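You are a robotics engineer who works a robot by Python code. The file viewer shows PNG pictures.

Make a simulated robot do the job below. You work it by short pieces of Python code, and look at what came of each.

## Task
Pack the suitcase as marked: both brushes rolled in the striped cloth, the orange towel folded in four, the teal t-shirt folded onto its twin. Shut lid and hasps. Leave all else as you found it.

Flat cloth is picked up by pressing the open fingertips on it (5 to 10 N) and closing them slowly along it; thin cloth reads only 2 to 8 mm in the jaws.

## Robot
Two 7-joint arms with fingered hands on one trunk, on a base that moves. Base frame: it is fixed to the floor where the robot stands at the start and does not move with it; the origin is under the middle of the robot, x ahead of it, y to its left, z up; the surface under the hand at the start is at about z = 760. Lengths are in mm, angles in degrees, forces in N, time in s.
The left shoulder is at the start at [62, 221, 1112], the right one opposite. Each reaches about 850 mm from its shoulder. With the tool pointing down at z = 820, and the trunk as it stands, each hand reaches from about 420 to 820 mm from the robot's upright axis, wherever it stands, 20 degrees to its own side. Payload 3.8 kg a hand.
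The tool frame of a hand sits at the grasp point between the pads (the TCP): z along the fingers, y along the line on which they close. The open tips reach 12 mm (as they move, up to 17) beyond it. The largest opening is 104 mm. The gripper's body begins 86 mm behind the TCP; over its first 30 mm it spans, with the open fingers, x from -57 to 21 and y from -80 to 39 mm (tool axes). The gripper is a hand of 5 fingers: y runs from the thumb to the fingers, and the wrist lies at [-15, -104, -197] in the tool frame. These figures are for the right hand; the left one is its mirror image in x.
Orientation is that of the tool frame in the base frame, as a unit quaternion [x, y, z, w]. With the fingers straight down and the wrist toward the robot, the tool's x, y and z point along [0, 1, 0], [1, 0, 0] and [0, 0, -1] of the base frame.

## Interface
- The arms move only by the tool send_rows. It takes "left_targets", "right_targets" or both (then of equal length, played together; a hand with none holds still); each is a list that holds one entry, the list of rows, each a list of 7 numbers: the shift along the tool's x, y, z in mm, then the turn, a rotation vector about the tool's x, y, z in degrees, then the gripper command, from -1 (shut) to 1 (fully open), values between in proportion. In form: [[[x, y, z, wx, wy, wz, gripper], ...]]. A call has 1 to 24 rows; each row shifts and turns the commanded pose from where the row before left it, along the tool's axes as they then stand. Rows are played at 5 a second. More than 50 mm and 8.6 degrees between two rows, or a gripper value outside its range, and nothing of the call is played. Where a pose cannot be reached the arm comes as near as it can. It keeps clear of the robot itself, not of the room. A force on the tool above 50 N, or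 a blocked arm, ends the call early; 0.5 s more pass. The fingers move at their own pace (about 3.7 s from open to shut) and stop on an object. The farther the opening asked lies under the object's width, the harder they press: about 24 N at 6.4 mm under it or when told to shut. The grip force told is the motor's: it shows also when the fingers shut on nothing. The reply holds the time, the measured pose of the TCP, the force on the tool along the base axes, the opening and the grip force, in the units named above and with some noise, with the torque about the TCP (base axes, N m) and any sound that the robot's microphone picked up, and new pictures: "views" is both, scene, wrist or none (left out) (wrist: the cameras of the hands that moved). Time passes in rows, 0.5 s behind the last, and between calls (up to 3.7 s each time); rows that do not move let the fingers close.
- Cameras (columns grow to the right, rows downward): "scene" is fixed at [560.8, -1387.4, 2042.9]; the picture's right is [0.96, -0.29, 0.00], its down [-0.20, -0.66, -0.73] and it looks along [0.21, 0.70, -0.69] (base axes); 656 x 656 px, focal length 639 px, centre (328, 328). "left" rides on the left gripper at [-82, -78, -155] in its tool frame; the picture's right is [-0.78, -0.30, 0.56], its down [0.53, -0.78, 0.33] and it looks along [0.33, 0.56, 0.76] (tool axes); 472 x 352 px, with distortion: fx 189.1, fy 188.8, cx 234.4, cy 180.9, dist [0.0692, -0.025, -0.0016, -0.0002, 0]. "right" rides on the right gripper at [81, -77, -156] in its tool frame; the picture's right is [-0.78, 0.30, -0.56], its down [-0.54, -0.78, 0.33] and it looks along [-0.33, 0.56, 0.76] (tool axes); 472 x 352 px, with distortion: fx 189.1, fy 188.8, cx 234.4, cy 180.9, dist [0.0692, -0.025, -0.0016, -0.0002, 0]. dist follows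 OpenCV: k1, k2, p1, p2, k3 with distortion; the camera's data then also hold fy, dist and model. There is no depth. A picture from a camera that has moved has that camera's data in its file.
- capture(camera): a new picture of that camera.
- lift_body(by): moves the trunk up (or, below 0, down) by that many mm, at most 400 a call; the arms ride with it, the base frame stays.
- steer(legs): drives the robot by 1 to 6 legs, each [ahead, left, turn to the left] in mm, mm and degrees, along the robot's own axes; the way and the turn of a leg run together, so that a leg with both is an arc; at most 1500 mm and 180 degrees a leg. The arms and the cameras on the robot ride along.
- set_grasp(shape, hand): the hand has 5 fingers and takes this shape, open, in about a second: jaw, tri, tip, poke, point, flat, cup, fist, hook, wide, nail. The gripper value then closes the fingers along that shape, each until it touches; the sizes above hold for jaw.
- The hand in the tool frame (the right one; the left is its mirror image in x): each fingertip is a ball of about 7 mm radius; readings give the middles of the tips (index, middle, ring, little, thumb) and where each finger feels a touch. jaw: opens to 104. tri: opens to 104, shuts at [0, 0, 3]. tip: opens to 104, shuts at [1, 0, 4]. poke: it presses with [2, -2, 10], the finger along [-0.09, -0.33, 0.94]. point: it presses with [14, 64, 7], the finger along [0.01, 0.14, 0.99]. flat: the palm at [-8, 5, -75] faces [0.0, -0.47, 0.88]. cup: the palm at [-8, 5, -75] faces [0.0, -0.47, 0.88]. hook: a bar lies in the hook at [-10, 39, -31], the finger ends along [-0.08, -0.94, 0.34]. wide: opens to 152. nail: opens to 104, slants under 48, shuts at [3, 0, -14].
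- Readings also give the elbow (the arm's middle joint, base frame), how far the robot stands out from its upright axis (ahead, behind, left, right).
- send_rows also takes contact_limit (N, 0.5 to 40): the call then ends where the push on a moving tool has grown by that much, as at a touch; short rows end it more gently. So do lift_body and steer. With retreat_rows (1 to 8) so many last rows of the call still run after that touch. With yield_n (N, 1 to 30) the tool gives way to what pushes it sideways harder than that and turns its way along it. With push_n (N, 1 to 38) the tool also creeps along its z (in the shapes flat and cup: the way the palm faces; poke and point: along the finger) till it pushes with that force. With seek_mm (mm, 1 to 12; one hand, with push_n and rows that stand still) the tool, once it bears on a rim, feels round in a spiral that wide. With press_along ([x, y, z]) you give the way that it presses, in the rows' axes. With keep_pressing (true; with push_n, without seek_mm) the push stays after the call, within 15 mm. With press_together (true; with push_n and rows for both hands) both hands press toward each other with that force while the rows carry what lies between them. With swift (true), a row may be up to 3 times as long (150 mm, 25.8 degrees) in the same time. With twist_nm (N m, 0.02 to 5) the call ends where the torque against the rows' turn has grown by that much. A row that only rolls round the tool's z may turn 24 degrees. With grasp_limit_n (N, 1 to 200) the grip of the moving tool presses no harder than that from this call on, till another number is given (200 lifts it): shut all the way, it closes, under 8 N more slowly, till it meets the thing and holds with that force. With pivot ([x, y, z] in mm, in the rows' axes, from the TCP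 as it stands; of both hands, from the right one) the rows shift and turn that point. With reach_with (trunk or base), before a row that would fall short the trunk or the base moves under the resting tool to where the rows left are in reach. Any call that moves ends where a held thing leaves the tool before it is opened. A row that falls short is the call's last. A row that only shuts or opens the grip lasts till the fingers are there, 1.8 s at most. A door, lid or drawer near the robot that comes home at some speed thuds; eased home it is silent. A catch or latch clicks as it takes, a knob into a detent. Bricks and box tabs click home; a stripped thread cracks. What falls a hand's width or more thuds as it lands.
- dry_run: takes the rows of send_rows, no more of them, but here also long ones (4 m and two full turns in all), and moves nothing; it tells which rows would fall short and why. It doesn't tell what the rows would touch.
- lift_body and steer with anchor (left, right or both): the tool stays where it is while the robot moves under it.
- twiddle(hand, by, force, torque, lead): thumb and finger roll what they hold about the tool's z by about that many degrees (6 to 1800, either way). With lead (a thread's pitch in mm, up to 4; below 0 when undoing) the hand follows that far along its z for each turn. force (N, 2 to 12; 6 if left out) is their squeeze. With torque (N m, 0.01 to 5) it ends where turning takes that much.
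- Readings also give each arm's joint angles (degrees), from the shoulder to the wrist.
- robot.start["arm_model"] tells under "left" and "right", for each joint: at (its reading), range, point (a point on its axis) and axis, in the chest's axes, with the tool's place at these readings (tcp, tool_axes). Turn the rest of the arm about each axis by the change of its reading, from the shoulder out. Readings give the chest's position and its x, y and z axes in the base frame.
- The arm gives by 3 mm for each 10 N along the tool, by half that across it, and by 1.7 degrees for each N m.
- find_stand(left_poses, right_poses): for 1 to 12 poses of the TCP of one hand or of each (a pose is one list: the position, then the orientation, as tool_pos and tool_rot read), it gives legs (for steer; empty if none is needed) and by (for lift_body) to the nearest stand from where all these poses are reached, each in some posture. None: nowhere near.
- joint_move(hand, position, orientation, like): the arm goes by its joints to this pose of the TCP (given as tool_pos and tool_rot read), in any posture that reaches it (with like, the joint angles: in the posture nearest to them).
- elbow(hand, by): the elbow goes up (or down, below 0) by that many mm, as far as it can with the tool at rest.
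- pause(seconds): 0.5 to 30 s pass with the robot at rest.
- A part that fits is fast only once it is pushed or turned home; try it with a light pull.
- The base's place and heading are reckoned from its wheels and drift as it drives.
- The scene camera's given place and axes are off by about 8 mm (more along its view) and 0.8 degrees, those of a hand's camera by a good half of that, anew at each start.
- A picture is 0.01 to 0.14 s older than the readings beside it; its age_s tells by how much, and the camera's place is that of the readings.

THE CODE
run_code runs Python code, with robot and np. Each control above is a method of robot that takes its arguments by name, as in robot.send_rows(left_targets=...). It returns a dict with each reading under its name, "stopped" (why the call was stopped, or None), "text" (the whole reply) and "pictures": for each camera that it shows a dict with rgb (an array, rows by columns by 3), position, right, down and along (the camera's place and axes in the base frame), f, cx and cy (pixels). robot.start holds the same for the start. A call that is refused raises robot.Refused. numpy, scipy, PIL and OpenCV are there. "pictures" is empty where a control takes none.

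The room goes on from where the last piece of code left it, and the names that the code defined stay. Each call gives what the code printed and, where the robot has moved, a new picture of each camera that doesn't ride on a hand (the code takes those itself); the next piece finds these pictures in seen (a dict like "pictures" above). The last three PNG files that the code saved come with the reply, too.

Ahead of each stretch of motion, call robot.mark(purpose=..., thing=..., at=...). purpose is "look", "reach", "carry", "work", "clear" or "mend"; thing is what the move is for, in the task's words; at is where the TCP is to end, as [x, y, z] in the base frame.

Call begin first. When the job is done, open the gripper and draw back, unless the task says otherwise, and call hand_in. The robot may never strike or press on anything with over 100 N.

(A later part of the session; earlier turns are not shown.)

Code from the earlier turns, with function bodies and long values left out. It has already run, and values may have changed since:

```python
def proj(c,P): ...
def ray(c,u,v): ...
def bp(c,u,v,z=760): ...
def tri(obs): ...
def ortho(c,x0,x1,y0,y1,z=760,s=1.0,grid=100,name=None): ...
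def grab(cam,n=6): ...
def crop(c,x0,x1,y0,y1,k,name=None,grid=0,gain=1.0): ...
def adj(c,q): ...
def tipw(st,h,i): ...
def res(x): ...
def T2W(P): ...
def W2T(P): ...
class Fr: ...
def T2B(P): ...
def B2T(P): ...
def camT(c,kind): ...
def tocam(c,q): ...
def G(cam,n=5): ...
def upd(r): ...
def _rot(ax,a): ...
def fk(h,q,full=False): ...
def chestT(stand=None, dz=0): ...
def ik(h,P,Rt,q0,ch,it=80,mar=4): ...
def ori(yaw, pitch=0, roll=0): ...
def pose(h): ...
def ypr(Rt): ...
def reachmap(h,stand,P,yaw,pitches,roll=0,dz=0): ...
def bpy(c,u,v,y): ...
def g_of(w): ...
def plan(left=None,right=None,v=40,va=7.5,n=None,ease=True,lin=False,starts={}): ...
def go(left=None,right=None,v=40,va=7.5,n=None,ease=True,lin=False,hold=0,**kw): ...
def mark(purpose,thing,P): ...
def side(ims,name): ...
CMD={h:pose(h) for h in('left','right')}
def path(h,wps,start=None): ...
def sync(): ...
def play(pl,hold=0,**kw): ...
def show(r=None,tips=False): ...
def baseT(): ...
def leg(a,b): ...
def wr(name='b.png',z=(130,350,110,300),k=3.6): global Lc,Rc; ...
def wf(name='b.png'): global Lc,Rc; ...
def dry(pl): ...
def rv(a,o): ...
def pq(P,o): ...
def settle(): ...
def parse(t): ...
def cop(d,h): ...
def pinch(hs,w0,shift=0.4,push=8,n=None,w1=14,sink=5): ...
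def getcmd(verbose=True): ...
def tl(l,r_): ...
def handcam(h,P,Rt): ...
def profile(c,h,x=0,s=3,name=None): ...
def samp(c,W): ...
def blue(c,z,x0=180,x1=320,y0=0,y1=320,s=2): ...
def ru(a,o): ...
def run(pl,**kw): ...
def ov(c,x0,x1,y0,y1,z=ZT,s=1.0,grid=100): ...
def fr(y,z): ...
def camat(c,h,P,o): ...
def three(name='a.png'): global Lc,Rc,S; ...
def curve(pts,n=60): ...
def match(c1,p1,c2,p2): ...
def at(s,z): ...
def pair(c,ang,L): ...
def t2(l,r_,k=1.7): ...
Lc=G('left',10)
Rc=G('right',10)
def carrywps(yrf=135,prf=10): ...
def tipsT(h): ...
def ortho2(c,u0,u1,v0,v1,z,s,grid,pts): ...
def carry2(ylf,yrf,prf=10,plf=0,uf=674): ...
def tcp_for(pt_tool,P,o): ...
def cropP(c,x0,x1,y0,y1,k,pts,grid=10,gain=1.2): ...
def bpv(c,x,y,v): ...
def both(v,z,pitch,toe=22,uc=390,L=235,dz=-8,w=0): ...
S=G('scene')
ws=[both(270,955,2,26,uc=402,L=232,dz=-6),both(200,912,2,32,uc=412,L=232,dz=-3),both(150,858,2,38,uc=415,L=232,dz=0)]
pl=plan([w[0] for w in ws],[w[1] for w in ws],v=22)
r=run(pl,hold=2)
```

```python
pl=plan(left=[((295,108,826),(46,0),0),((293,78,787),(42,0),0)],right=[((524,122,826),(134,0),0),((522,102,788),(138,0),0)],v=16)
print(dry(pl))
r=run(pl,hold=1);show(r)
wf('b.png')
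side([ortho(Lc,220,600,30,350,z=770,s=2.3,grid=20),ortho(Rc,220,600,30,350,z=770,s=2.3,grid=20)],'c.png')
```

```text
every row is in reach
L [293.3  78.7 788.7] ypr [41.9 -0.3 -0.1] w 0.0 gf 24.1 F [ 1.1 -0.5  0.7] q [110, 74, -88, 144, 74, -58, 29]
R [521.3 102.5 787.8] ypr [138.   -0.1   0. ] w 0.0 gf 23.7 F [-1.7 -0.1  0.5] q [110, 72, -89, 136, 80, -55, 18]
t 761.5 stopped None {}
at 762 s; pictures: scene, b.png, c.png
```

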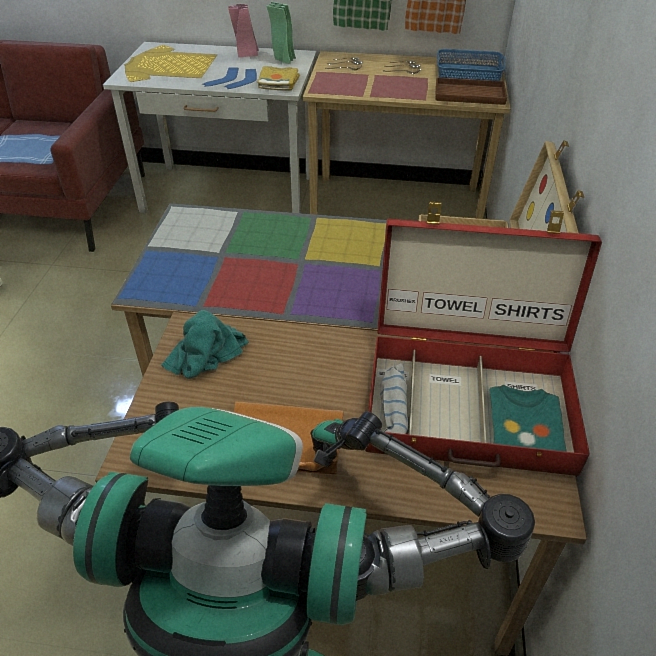

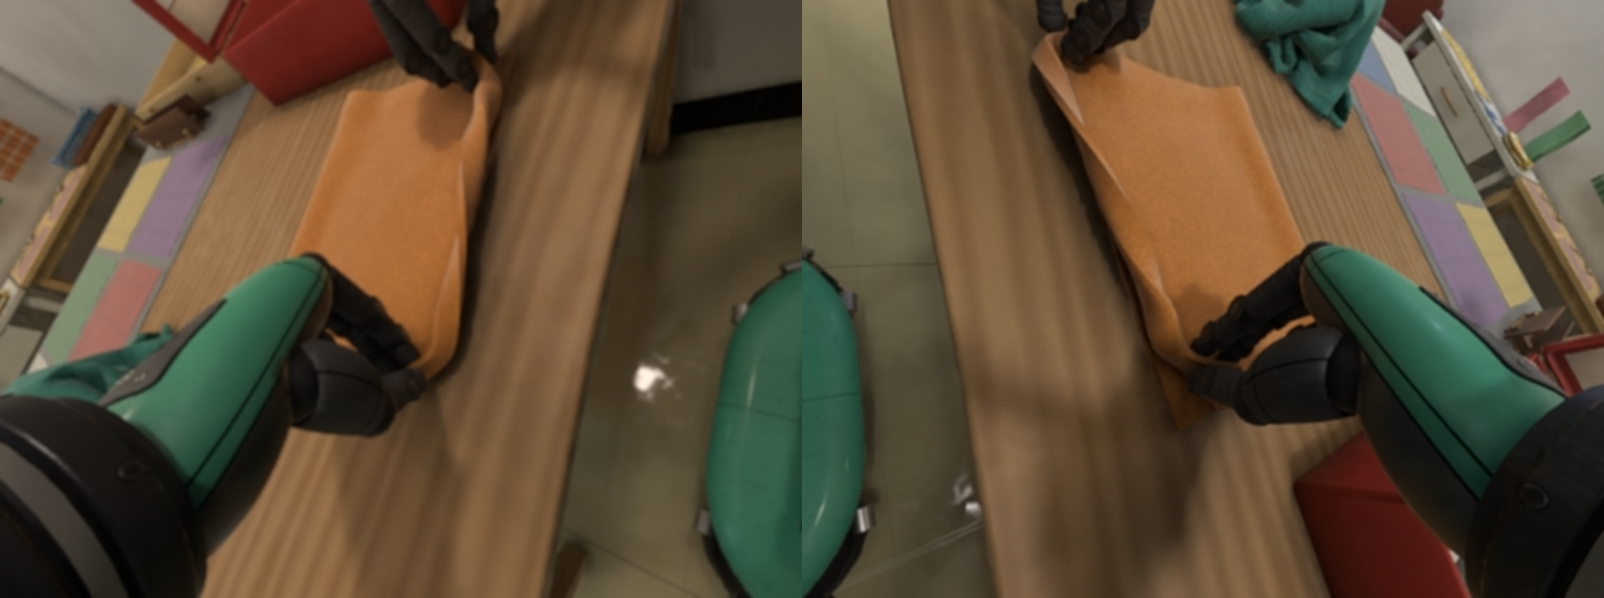

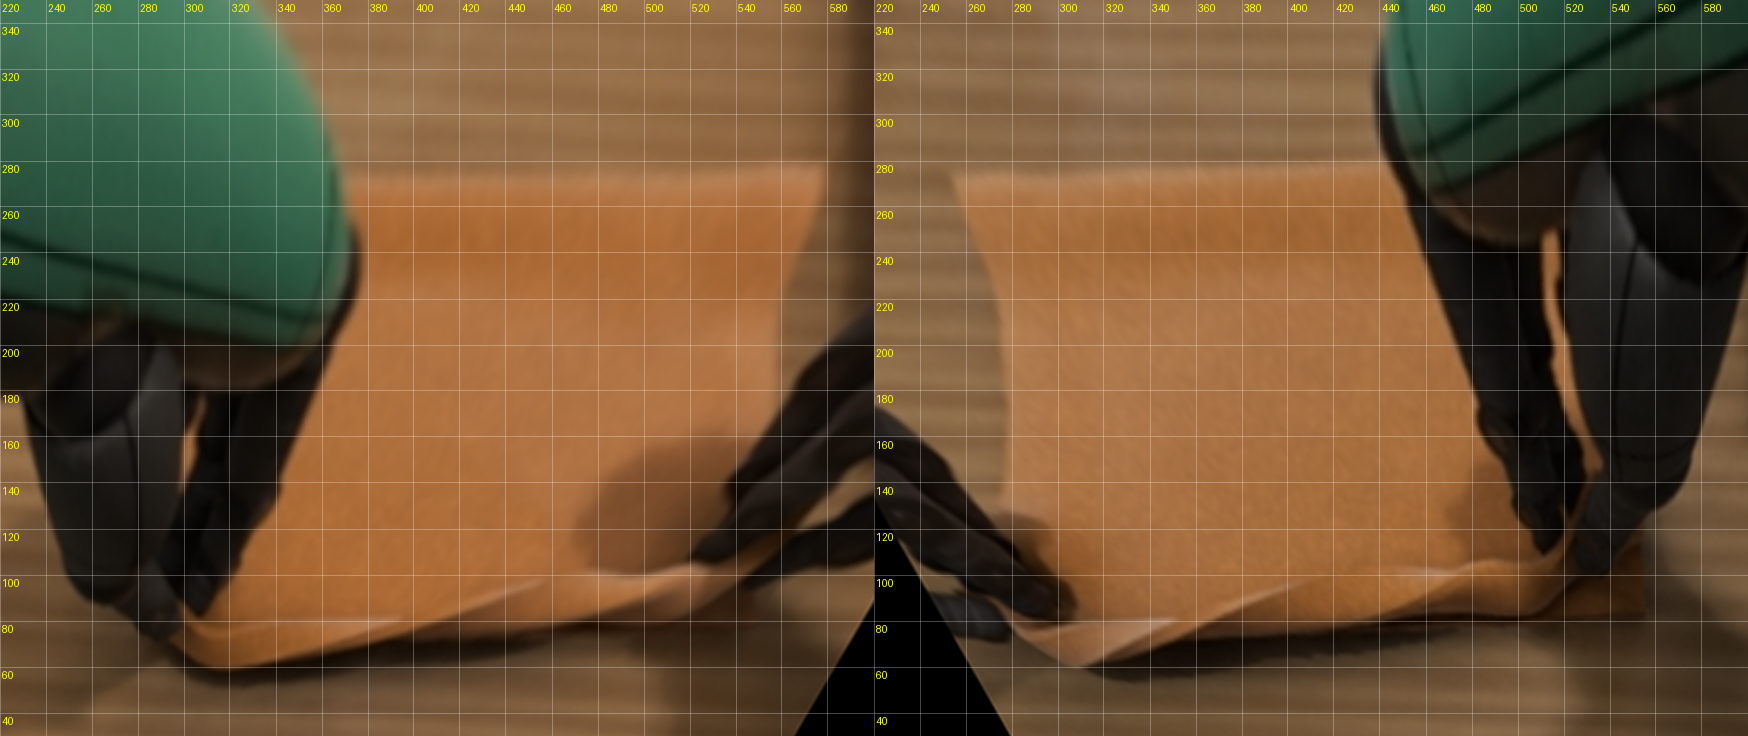

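```python
mark('mend','orange towel (first fold, shift the bend)',(526,150,835))
ws=[both(135,875,0,42,uc=410,L=230,dz=0),both(215,945,2,34,uc=410,L=230,dz=-3),both(305,965,2,30,uc=408,L=229,dz=-6),both(335,935,2,28,uc=408,L=229,dz=-8),both(300,905,2,30,uc=409,L=229,dz=-8),both(225,868,2,36,uc=410,L=229,dz=-5),both(160,828,0,42,uc=410,L=229,dz=-2)]
pl=plan([w[0] for w in ws],[w[1] for w in ws],v=25)
r=run(pl,hold=1);show(r)
wf('b.png')
side([ortho(Lc,220,600,30,350,z=770,s=2.3,grid=20),ortho(Rc,220,600,30,350,z=770,s=2.3,grid=20)],'c.png')
```

```text
L [296.3 159.7 829. ] ypr [48.4 -0.3  0.1] w 0.0 gf 23.9 F [ 0.7 -0.3  0.4] q [115, 64, -87, 128, 80, -62, 28]
R [523.3 159.8 825.2] ypr [131.9  -0.   -0.1] w 0.0 gf 23.8 F [-1.2 -0.2 -0.4] q [113, 64, -86, 125, 83, -60, 20]
t 767.6 stopped None {}
at 768 s; pictures: scene, b.png, c.png
```

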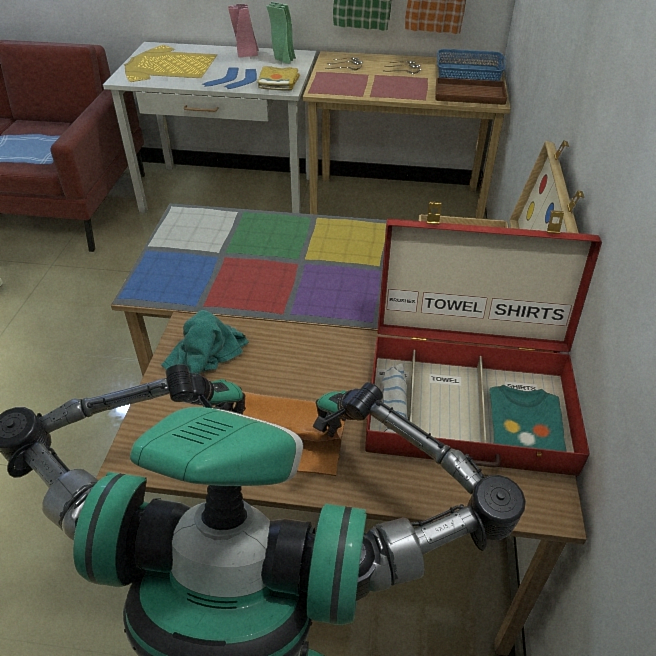

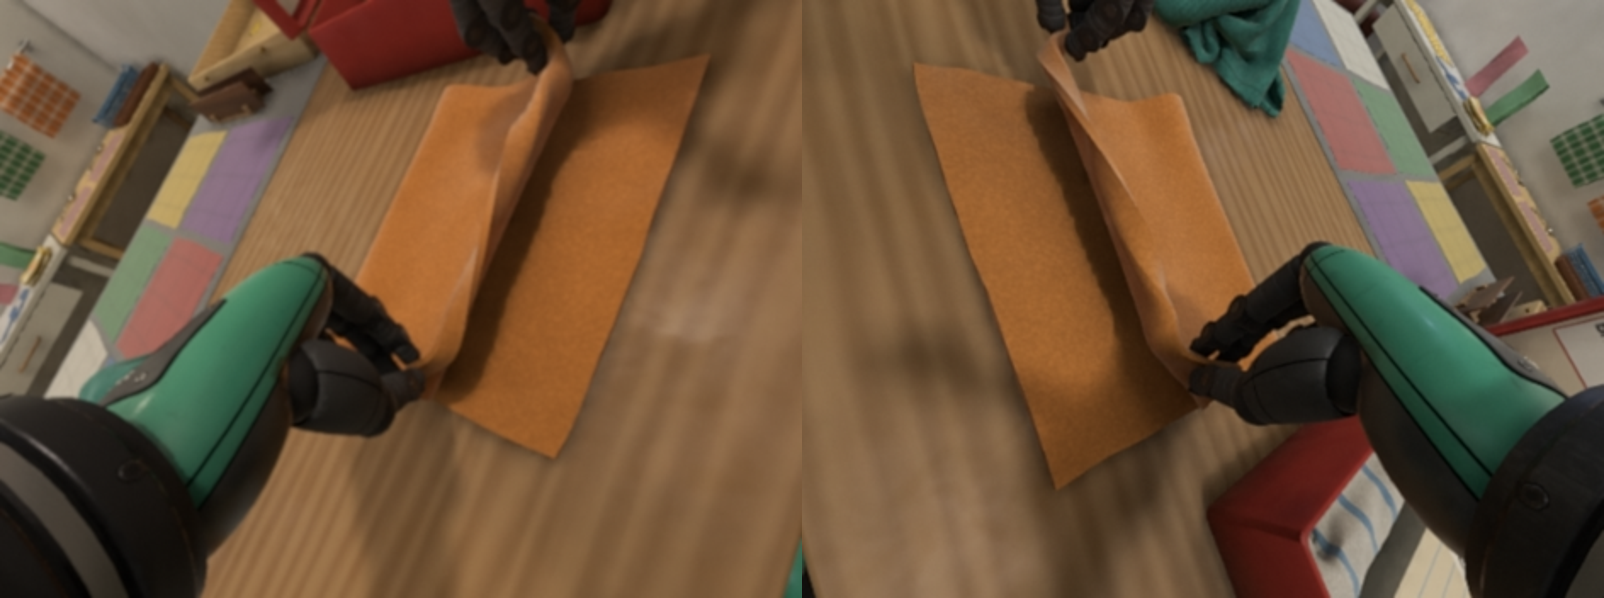

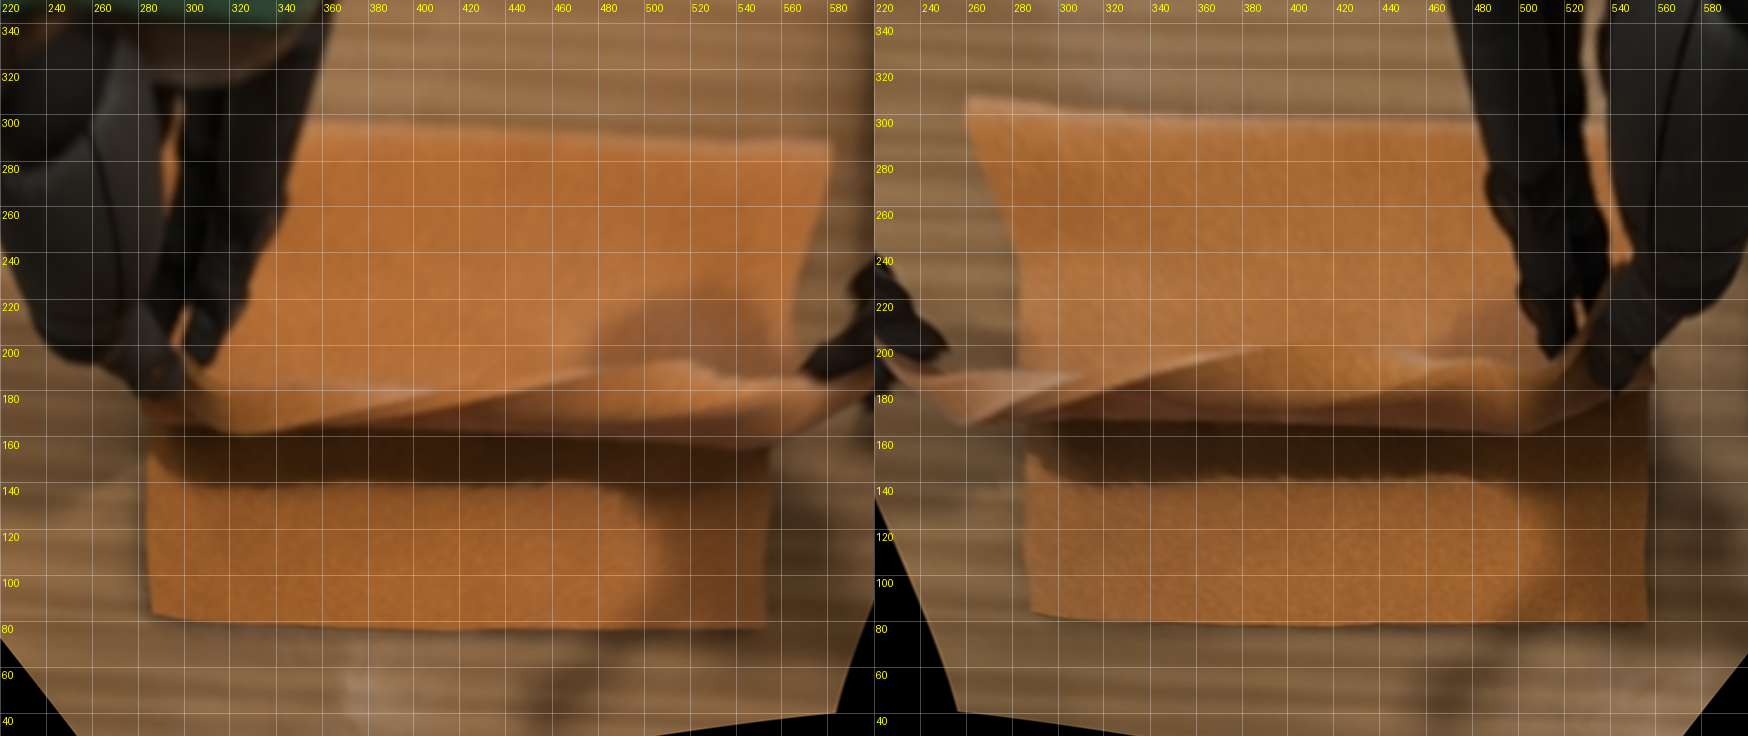

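```python
mark('work','orange towel (first fold)',(522,107,785))
pl=plan(left=[((295,118,803),(45,0),0),((294,92,785),(44,0),0)],right=[((523,128,803),(135,0),0),((522,107,785),(136,0),0)],v=14)
r=run(pl,hold=1);show(r)
wf('b.png')
side([ortho(Lc,220,600,30,350,z=770,s=2.3,grid=20),ortho(Rc,220,600,30,350,z=770,s=2.3,grid=20)],'c.png')
```

```text
L [294.2  92.  786.5] ypr [44.2 -0.4 -0. ] w 0.0 gf 23.8 F [0.8 0.  1. ] q [112, 72, -91, 142, 73, -58, 32]
R [521.6 107.7 785.1] ypr [135.9  -0.1   0. ] w 0.0 gf 23.9 F [-0.8  0.2  1.9] q [112, 71, -91, 136, 78, -55, 21]
t 769.7 stopped None {}
at 770 s; pictures: scene, b.png, c.png
```

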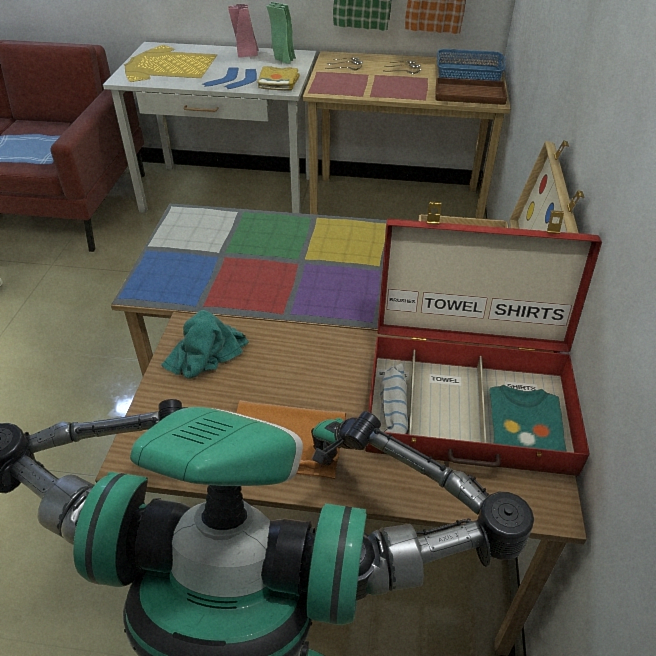

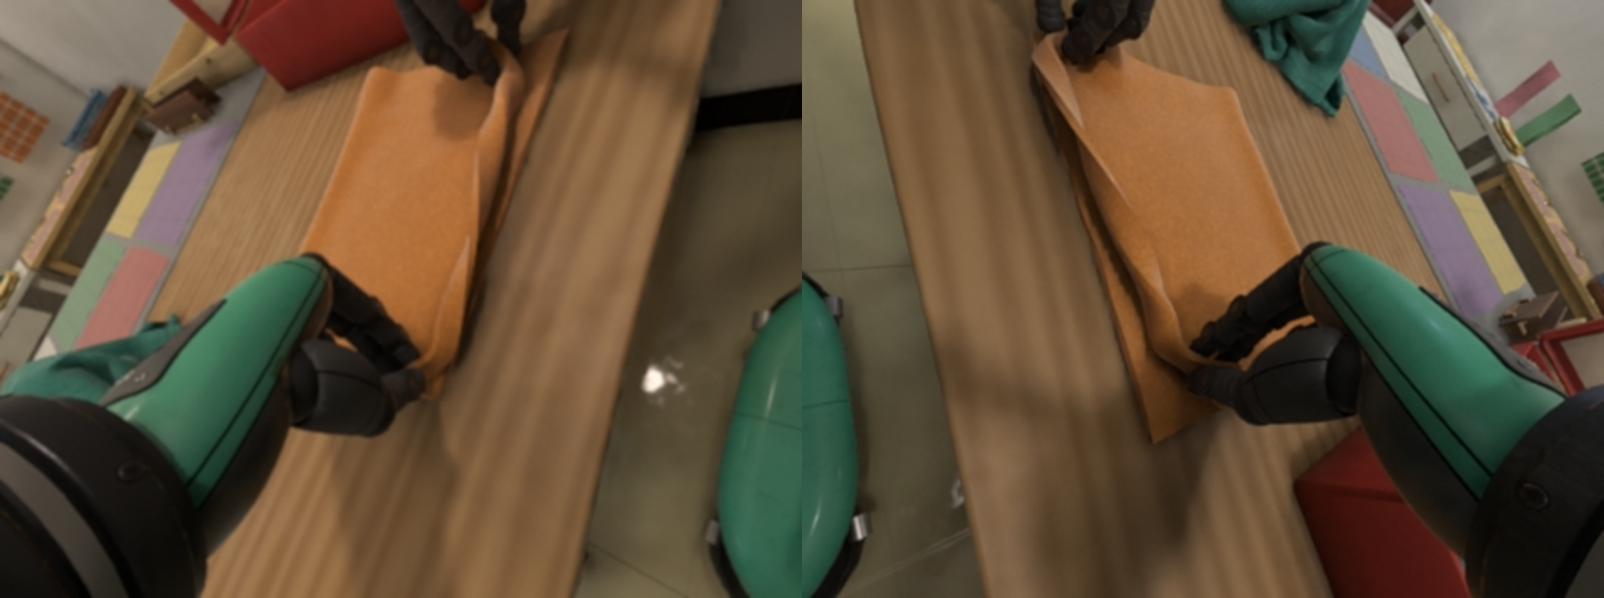

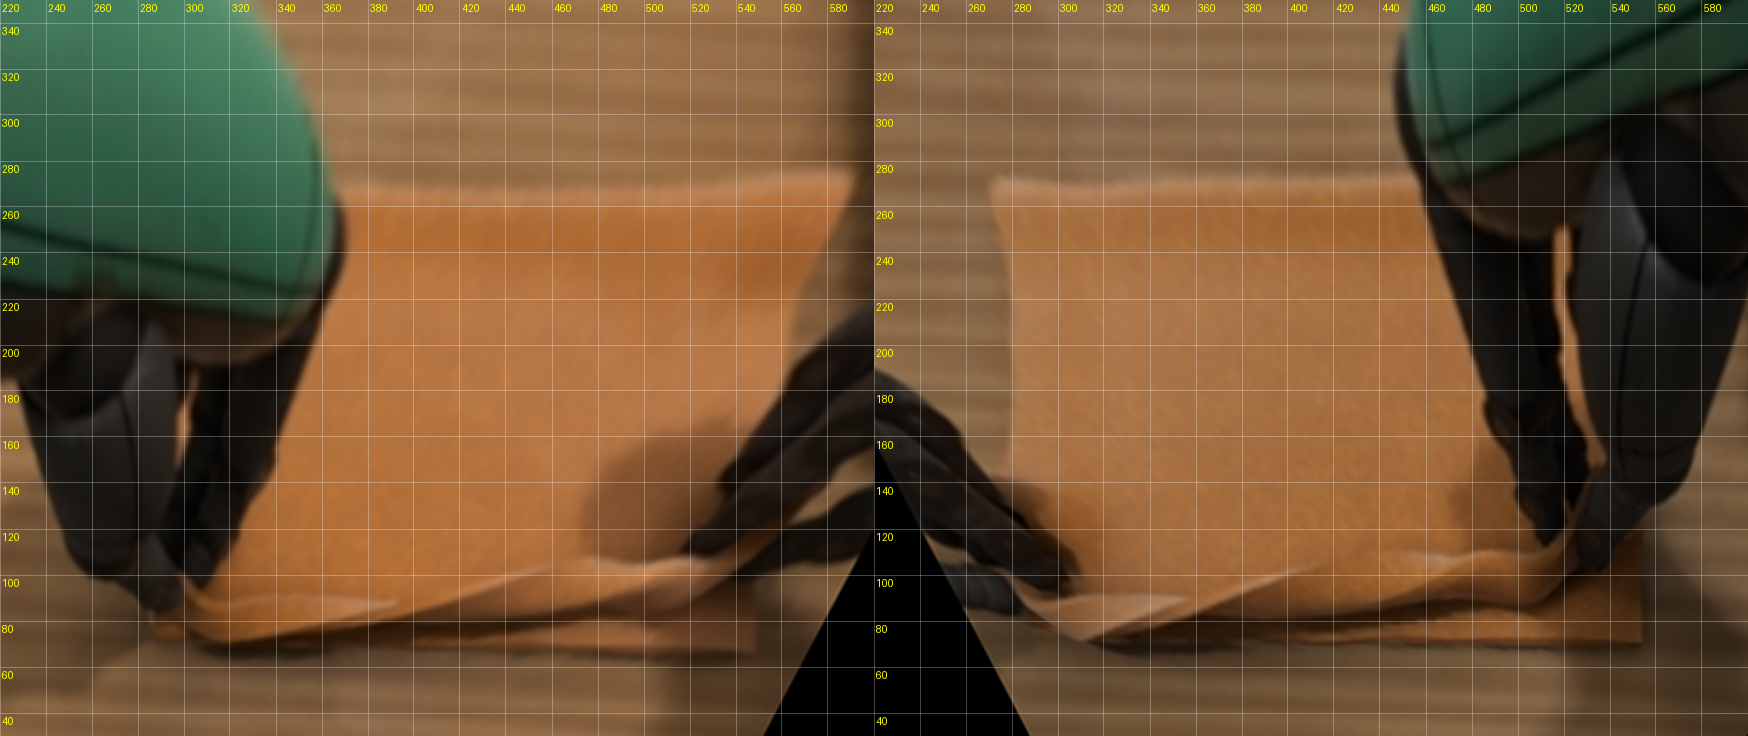

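```python
mark('clear','orange towel',(545,75,830))
pl=plan(left=[((289,86,789),(44,0),22),((280,66,791),(42,0),34),((268,60,835),(36,0),44)],right=[((528,100,789),(136,0),22),((541,74,790),(138,0),34),((552,70,835),(144,0),44)],v=8)
print(dry(pl))
r=run(pl,hold=1);show(r)
wf('b.png')
side([ortho(Lc,220,600,20,340,z=770,s=2.3,grid=20),ortho(Rc,220,600,20,340,z=770,s=2.3,grid=20)],'c.png')
```

```text
left hand would fall short: row 4, 5 (row 4: joint 4 at its end (1 is at the shoulder); short by 9.0 mm and 0.0 degrees; the last pose is in reach with the trunk moved by 50.0 mm; with reach_with the robot looks for a place from which the rows are in reach)
NOT RUN: left hand would fall short: row 4, 5 (row 4: joint 4 at its end (1 is at the shoulder); short by 9.0 mm and 0.0 degrees; the last pose is in reach with the trunk moved by 50.0 mm; with reach_with the robot looks for a place from which the rows are in reach)
Traceback (most recent call last):
  File "code227", line 4, in <module>
    r=run(pl,hold=1);show(r)
  File "code61", line 4, in run
    if 'short' in t or 'would' in t: print('NOT RUN:',t);raise RuntimeError('reach')
                                                         ^^^^^^^^^^^^^^^^^^^^^^^^^^^
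RuntimeError: reach
at 770 s; pictures: scene
```

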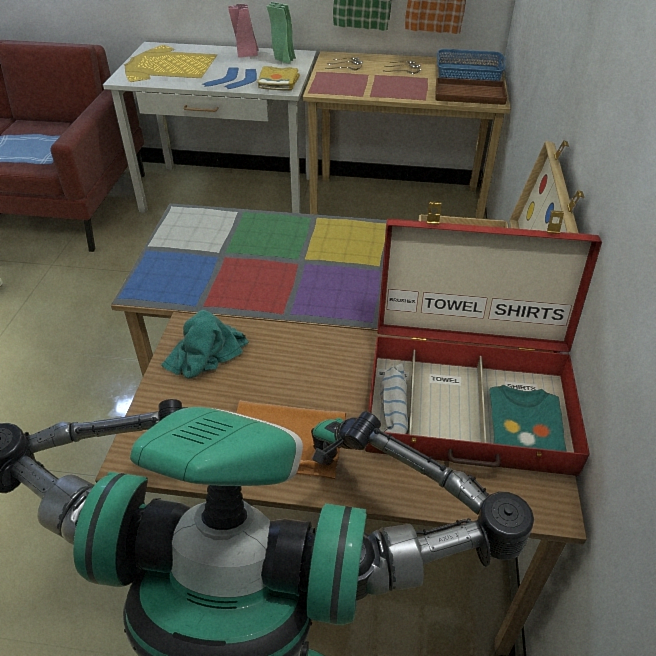

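```python
pl=plan(left=[((289,86,789),(40,0),22),((279,70,791),(28,0),34),((266,68,835),(18,0),44)],right=[((528,100,789),(136,0),22),((541,74,790),(140,0),34),((552,72,838),(148,0),44)],v=9)
r=run(pl,hold=1);show(r)
wf('b.png')
side([ortho(Lc,220,600,20,340,z=770,s=2.3,grid=20),ortho(Rc,220,600,20,340,z=770,s=2.3,grid=20)],'c.png')
```

```text
L [266.4  67.7 837. ] ypr [17.8 -0.4 -0.3] w 42.8 gf 0.1 F [-0.2 -0.2  0.3] q [115, 79, -83, 137, 106, -61, -13]
R [551.9  71.8 838.8] ypr [148.2  -0.4   0.1] w 43.7 gf 0.1 F [-0.2 -0.6 -0.3] q [115, 80, -83, 137, 101, -61, -3]
t 772.4 stopped None {}
at 772 s; pictures: scene, b.png, c.png
```

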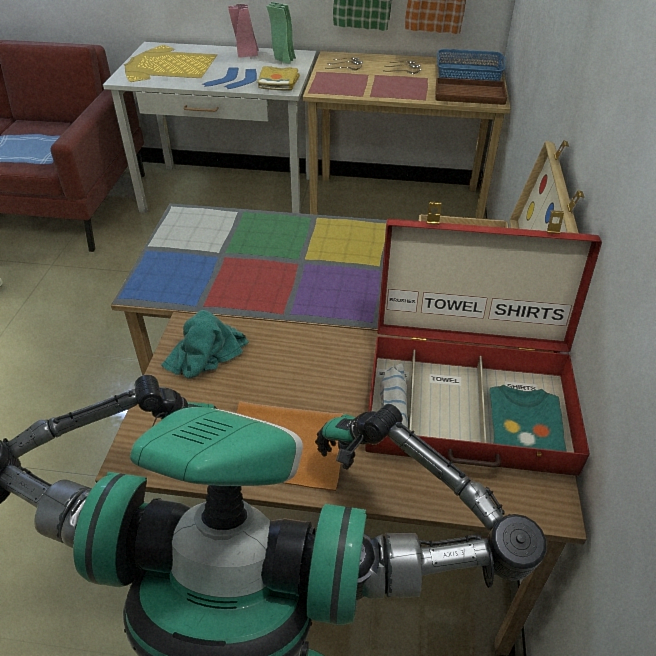

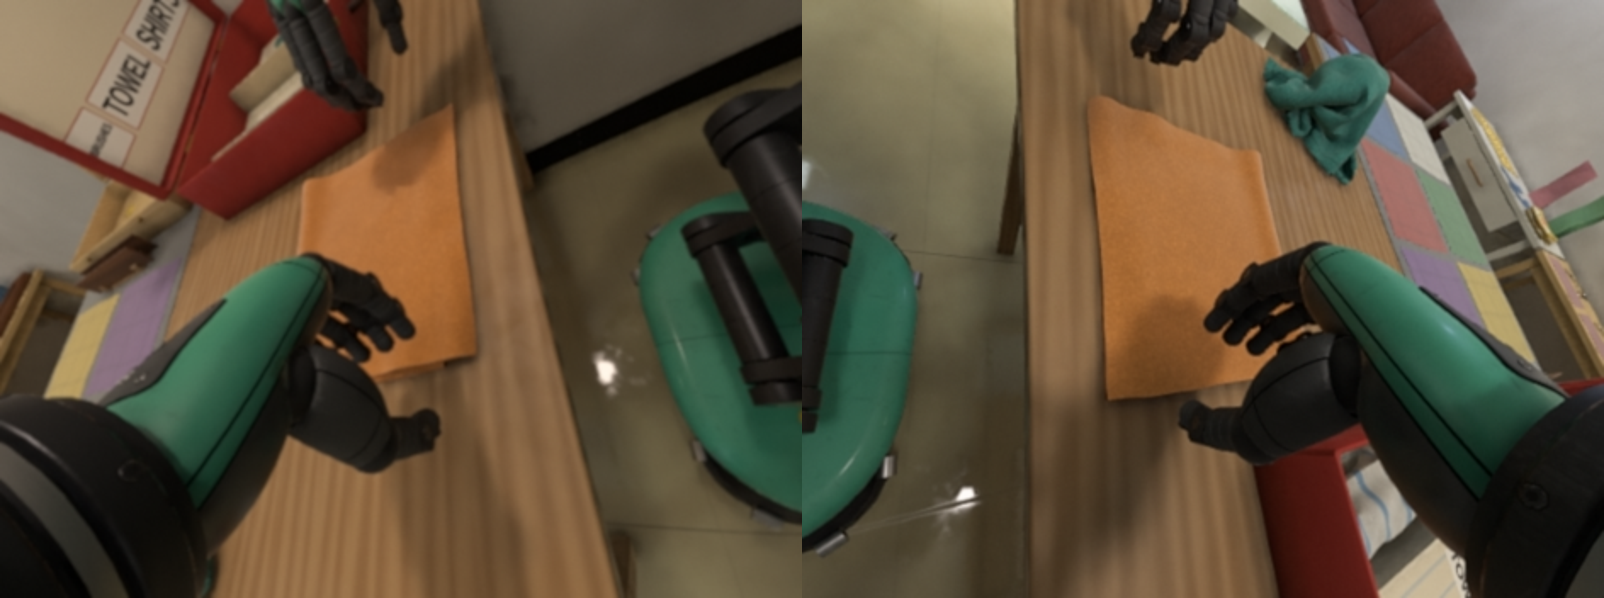

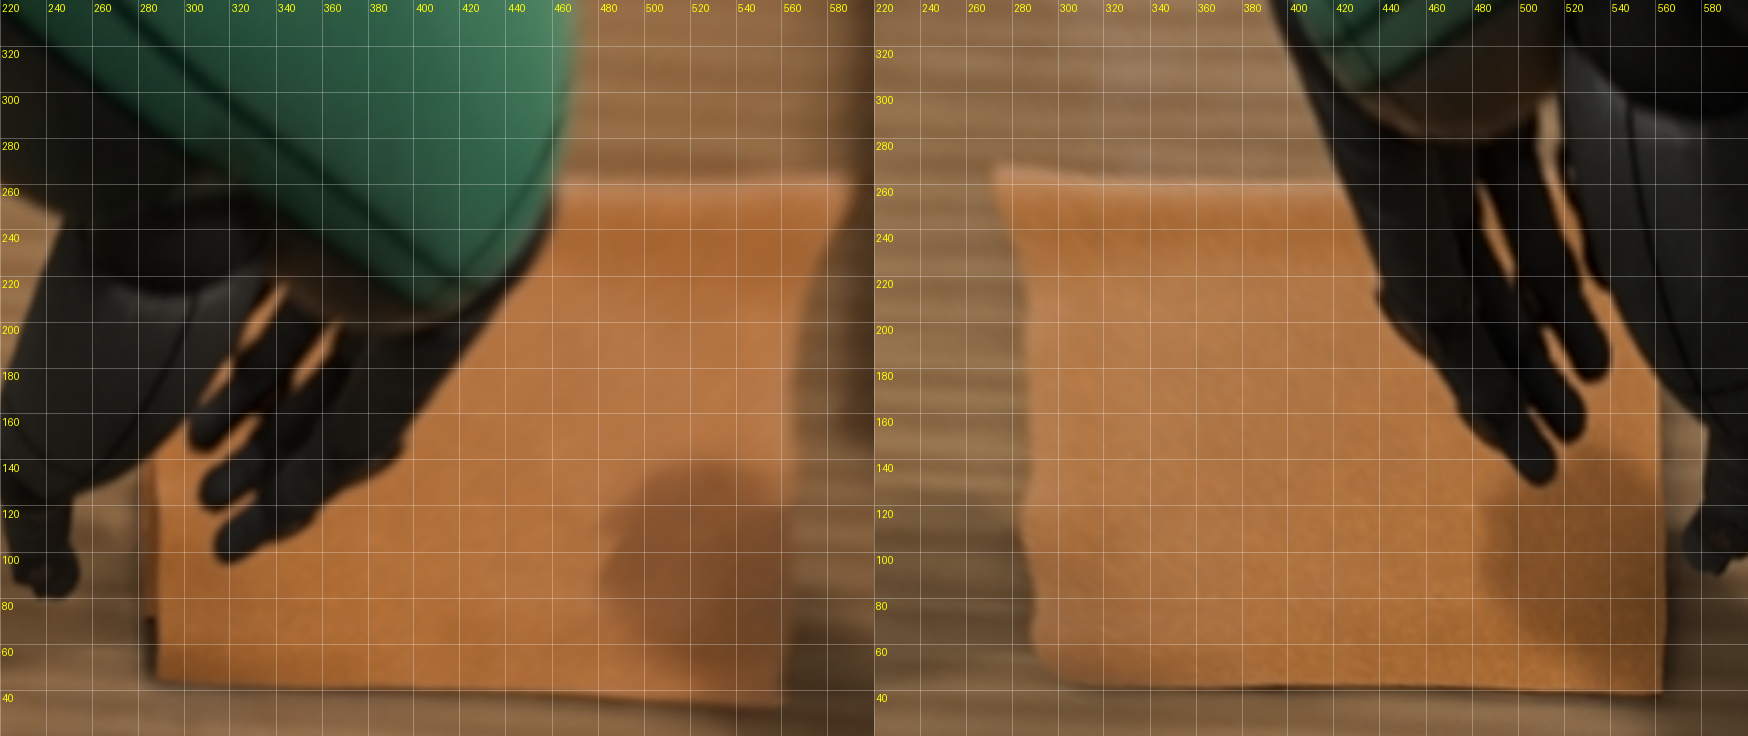

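```python
mark('mend','orange towel (even up the first fold)',(505,265,788))
pl=plan(left=[((325,200,825),(6,0),64),((345,234,800),(2,0),68),((345,235,788),(2,0),68)],right=[((515,200,825),(172,0),64),((505,233,800),(178,0),68),((505,234,788),(178,0),68)],v=25)
r=run(pl,hold=1);show(r)
wf('b.png');L1,R1=Lc,Rc
r=go(left=[((345,262,788),None,68)],right=[((505,261,788),None,68)],n=5,ease=False,hold=1);show(r)
wf('b.png');S=G('scene')
side([ortho(S,240,620,10,340,z=770,s=1.6,grid=50),ortho(Lc,240,620,10,340,z=770,s=1.6,grid=20),ortho(Rc,240,620,10,340,z=770,s=1.6,grid=20)],'c.png')
```

```text
L [345.5 234.5 788.2] ypr [ 2.3 -0.5 -0.3] w 66.7 gf 0.0 F [-0.3 -0.3  0.6] q [108, 42, -86, 90, 112, -64, -42]
R [504.3 233.8 787.7] ypr [178.2  -0.2   0.4] w 66.3 gf 0.2 F [-0.2 -0.8 -0.1] q [106, 43, -84, 87, 115, -69, -52]
t 774.9 stopped None {}
L [345.2 261.9 787.2] ypr [ 2.3 -0.5 -0.3] w 66.7 gf 0.0 F [-0.1 -0.4  0.4] q [108, 38, -85, 82, 113, -66, -46]
R [504.4 261.  787.4] ypr [178.   -0.1   0.6] w 66.3 gf 0.1 F [-0.3 -0.9  0. ] q [106, 39, -83, 78, 116, -71, -55]
t 776.2 stopped None {}
at 776 s; pictures: scene, b.png, c.png
```

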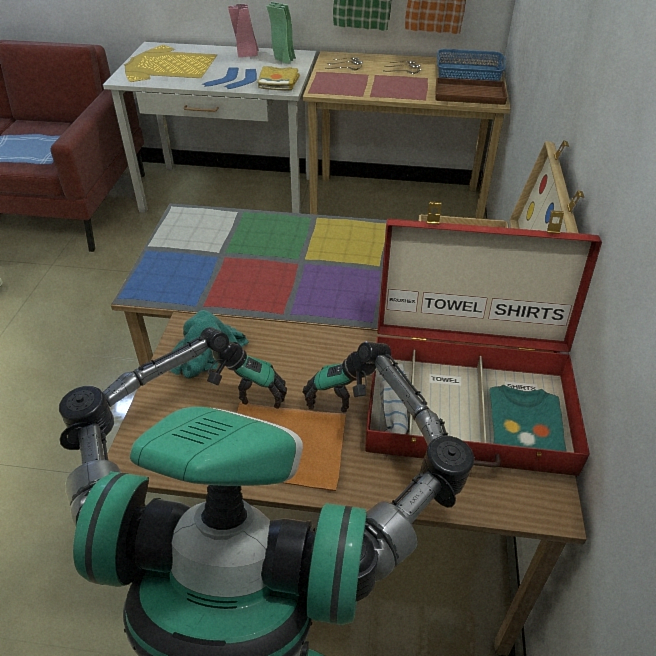

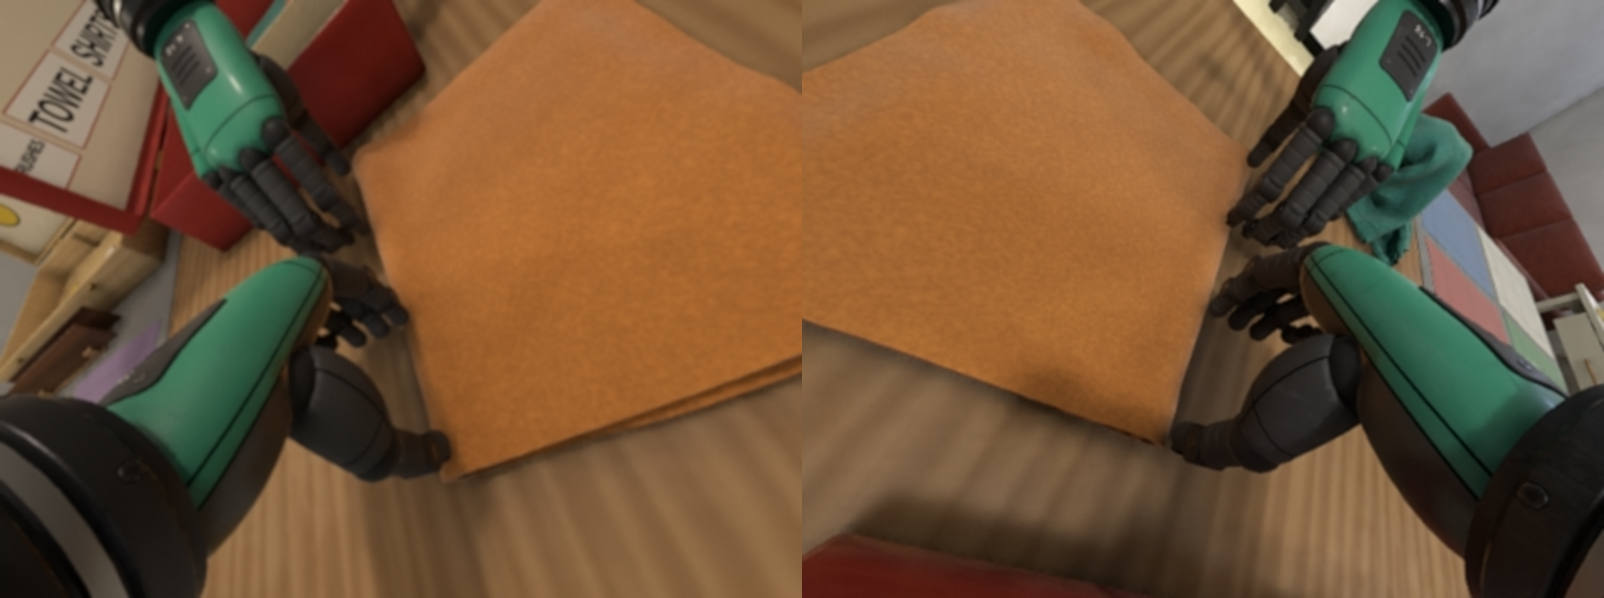

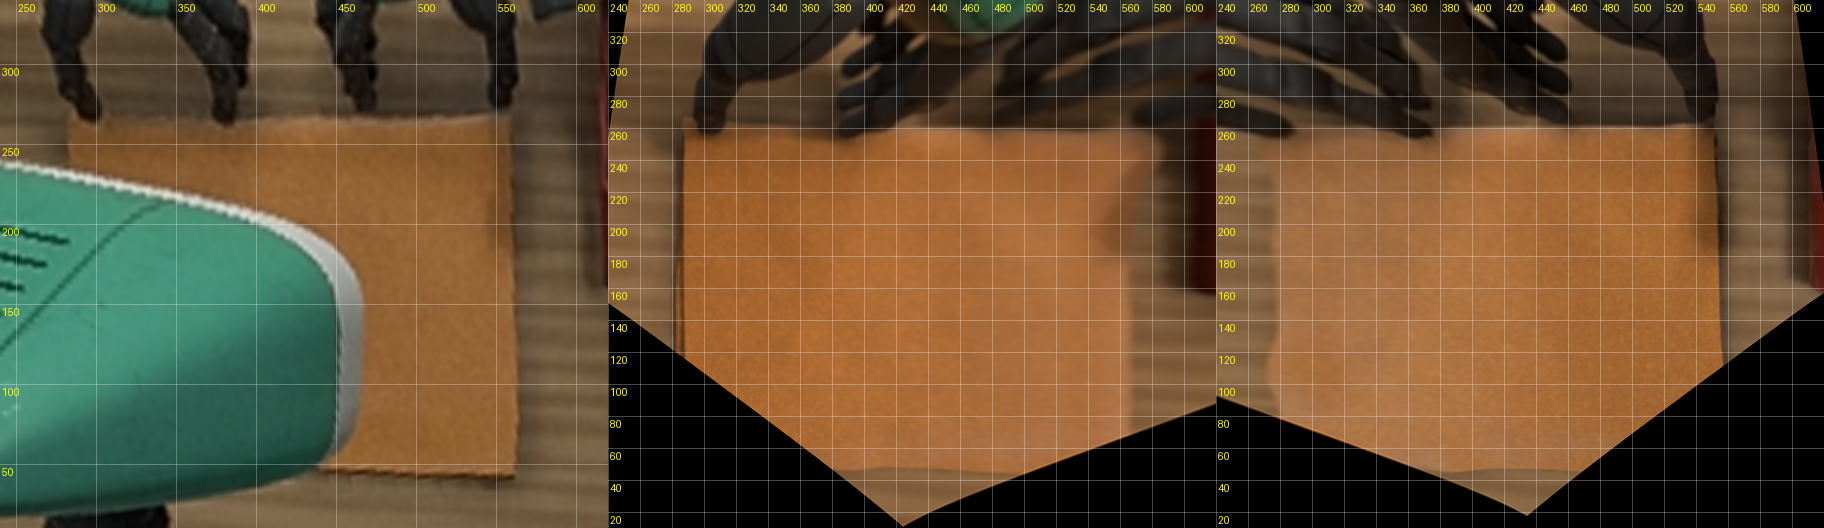

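```python
r=run(plan(left=[((345,245,803),None,68),((345,212,800),None,68),((345,208,785),None,68)],right=[((505,244,803),None,68),((505,211,800),None,68),((505,207,785),None,68)],v=20))
r=go(left=[(None,None,68)],right=[(None,None,68)],n=4,push_n=2);show(r)
wf('b.png');L1,R1=Lc,Rc
r=go(left=[(CMD['left'][0]+[0,28,0],None,68)],right=[(CMD['right'][0]+[0,28,0],None,68)],n=5,ease=False,push_n=2);show(r)
wf('b.png');S=G('scene')
side([ortho(S,240,620,10,340,z=770,s=1.6,grid=50),ortho(Lc,240,620,10,340,z=770,s=1.6,grid=20),ortho(Rc,240,620,10,340,z=770,s=1.6,grid=20)],'c.png')
side([ortho(L1,240,620,10,340,z=770,s=1.6,grid=20),ortho(R1,240,620,10,340,z=770,s=1.6,grid=20)],'a.png')
```

```text
L [345.4 208.  784. ] ypr [ 2.3 -0.5 -0.3] w 66.7 gf 0.0 F [-0.4 -0.6  1.3] q [108, 46, -87, 98, 110, -62, -38]
R [504.3 206.9 780.6] ypr [178.   -0.1   0.3] w 66.3 gf 0.1 F [-0.2 -0.5  0.4] q [106, 48, -84, 95, 114, -66, -49]
t 778.7 stopped None {'left_mean force': [-0.48, -0.34, 0.93], 'right_mean force': [-0.31, -0.39, -0.05]}
L [345.4 235.1 783.1] ypr [ 2.1 -0.4 -0.4] w 67.3 gf 0.1 F [ 0. -1.  2.] q [107, 42, -86, 90, 112, -64, -43]
R [504.3 234.8 779.2] ypr [178.2  -0.    0.4] w 67.9 gf 0.1 F [ 0.1 -1.3  1.2] q [105, 43, -84, 86, 115, -69, -52]
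t 780.2 stopped None {}
at 780 s; pictures: scene, b.png, c.png, a.png
```

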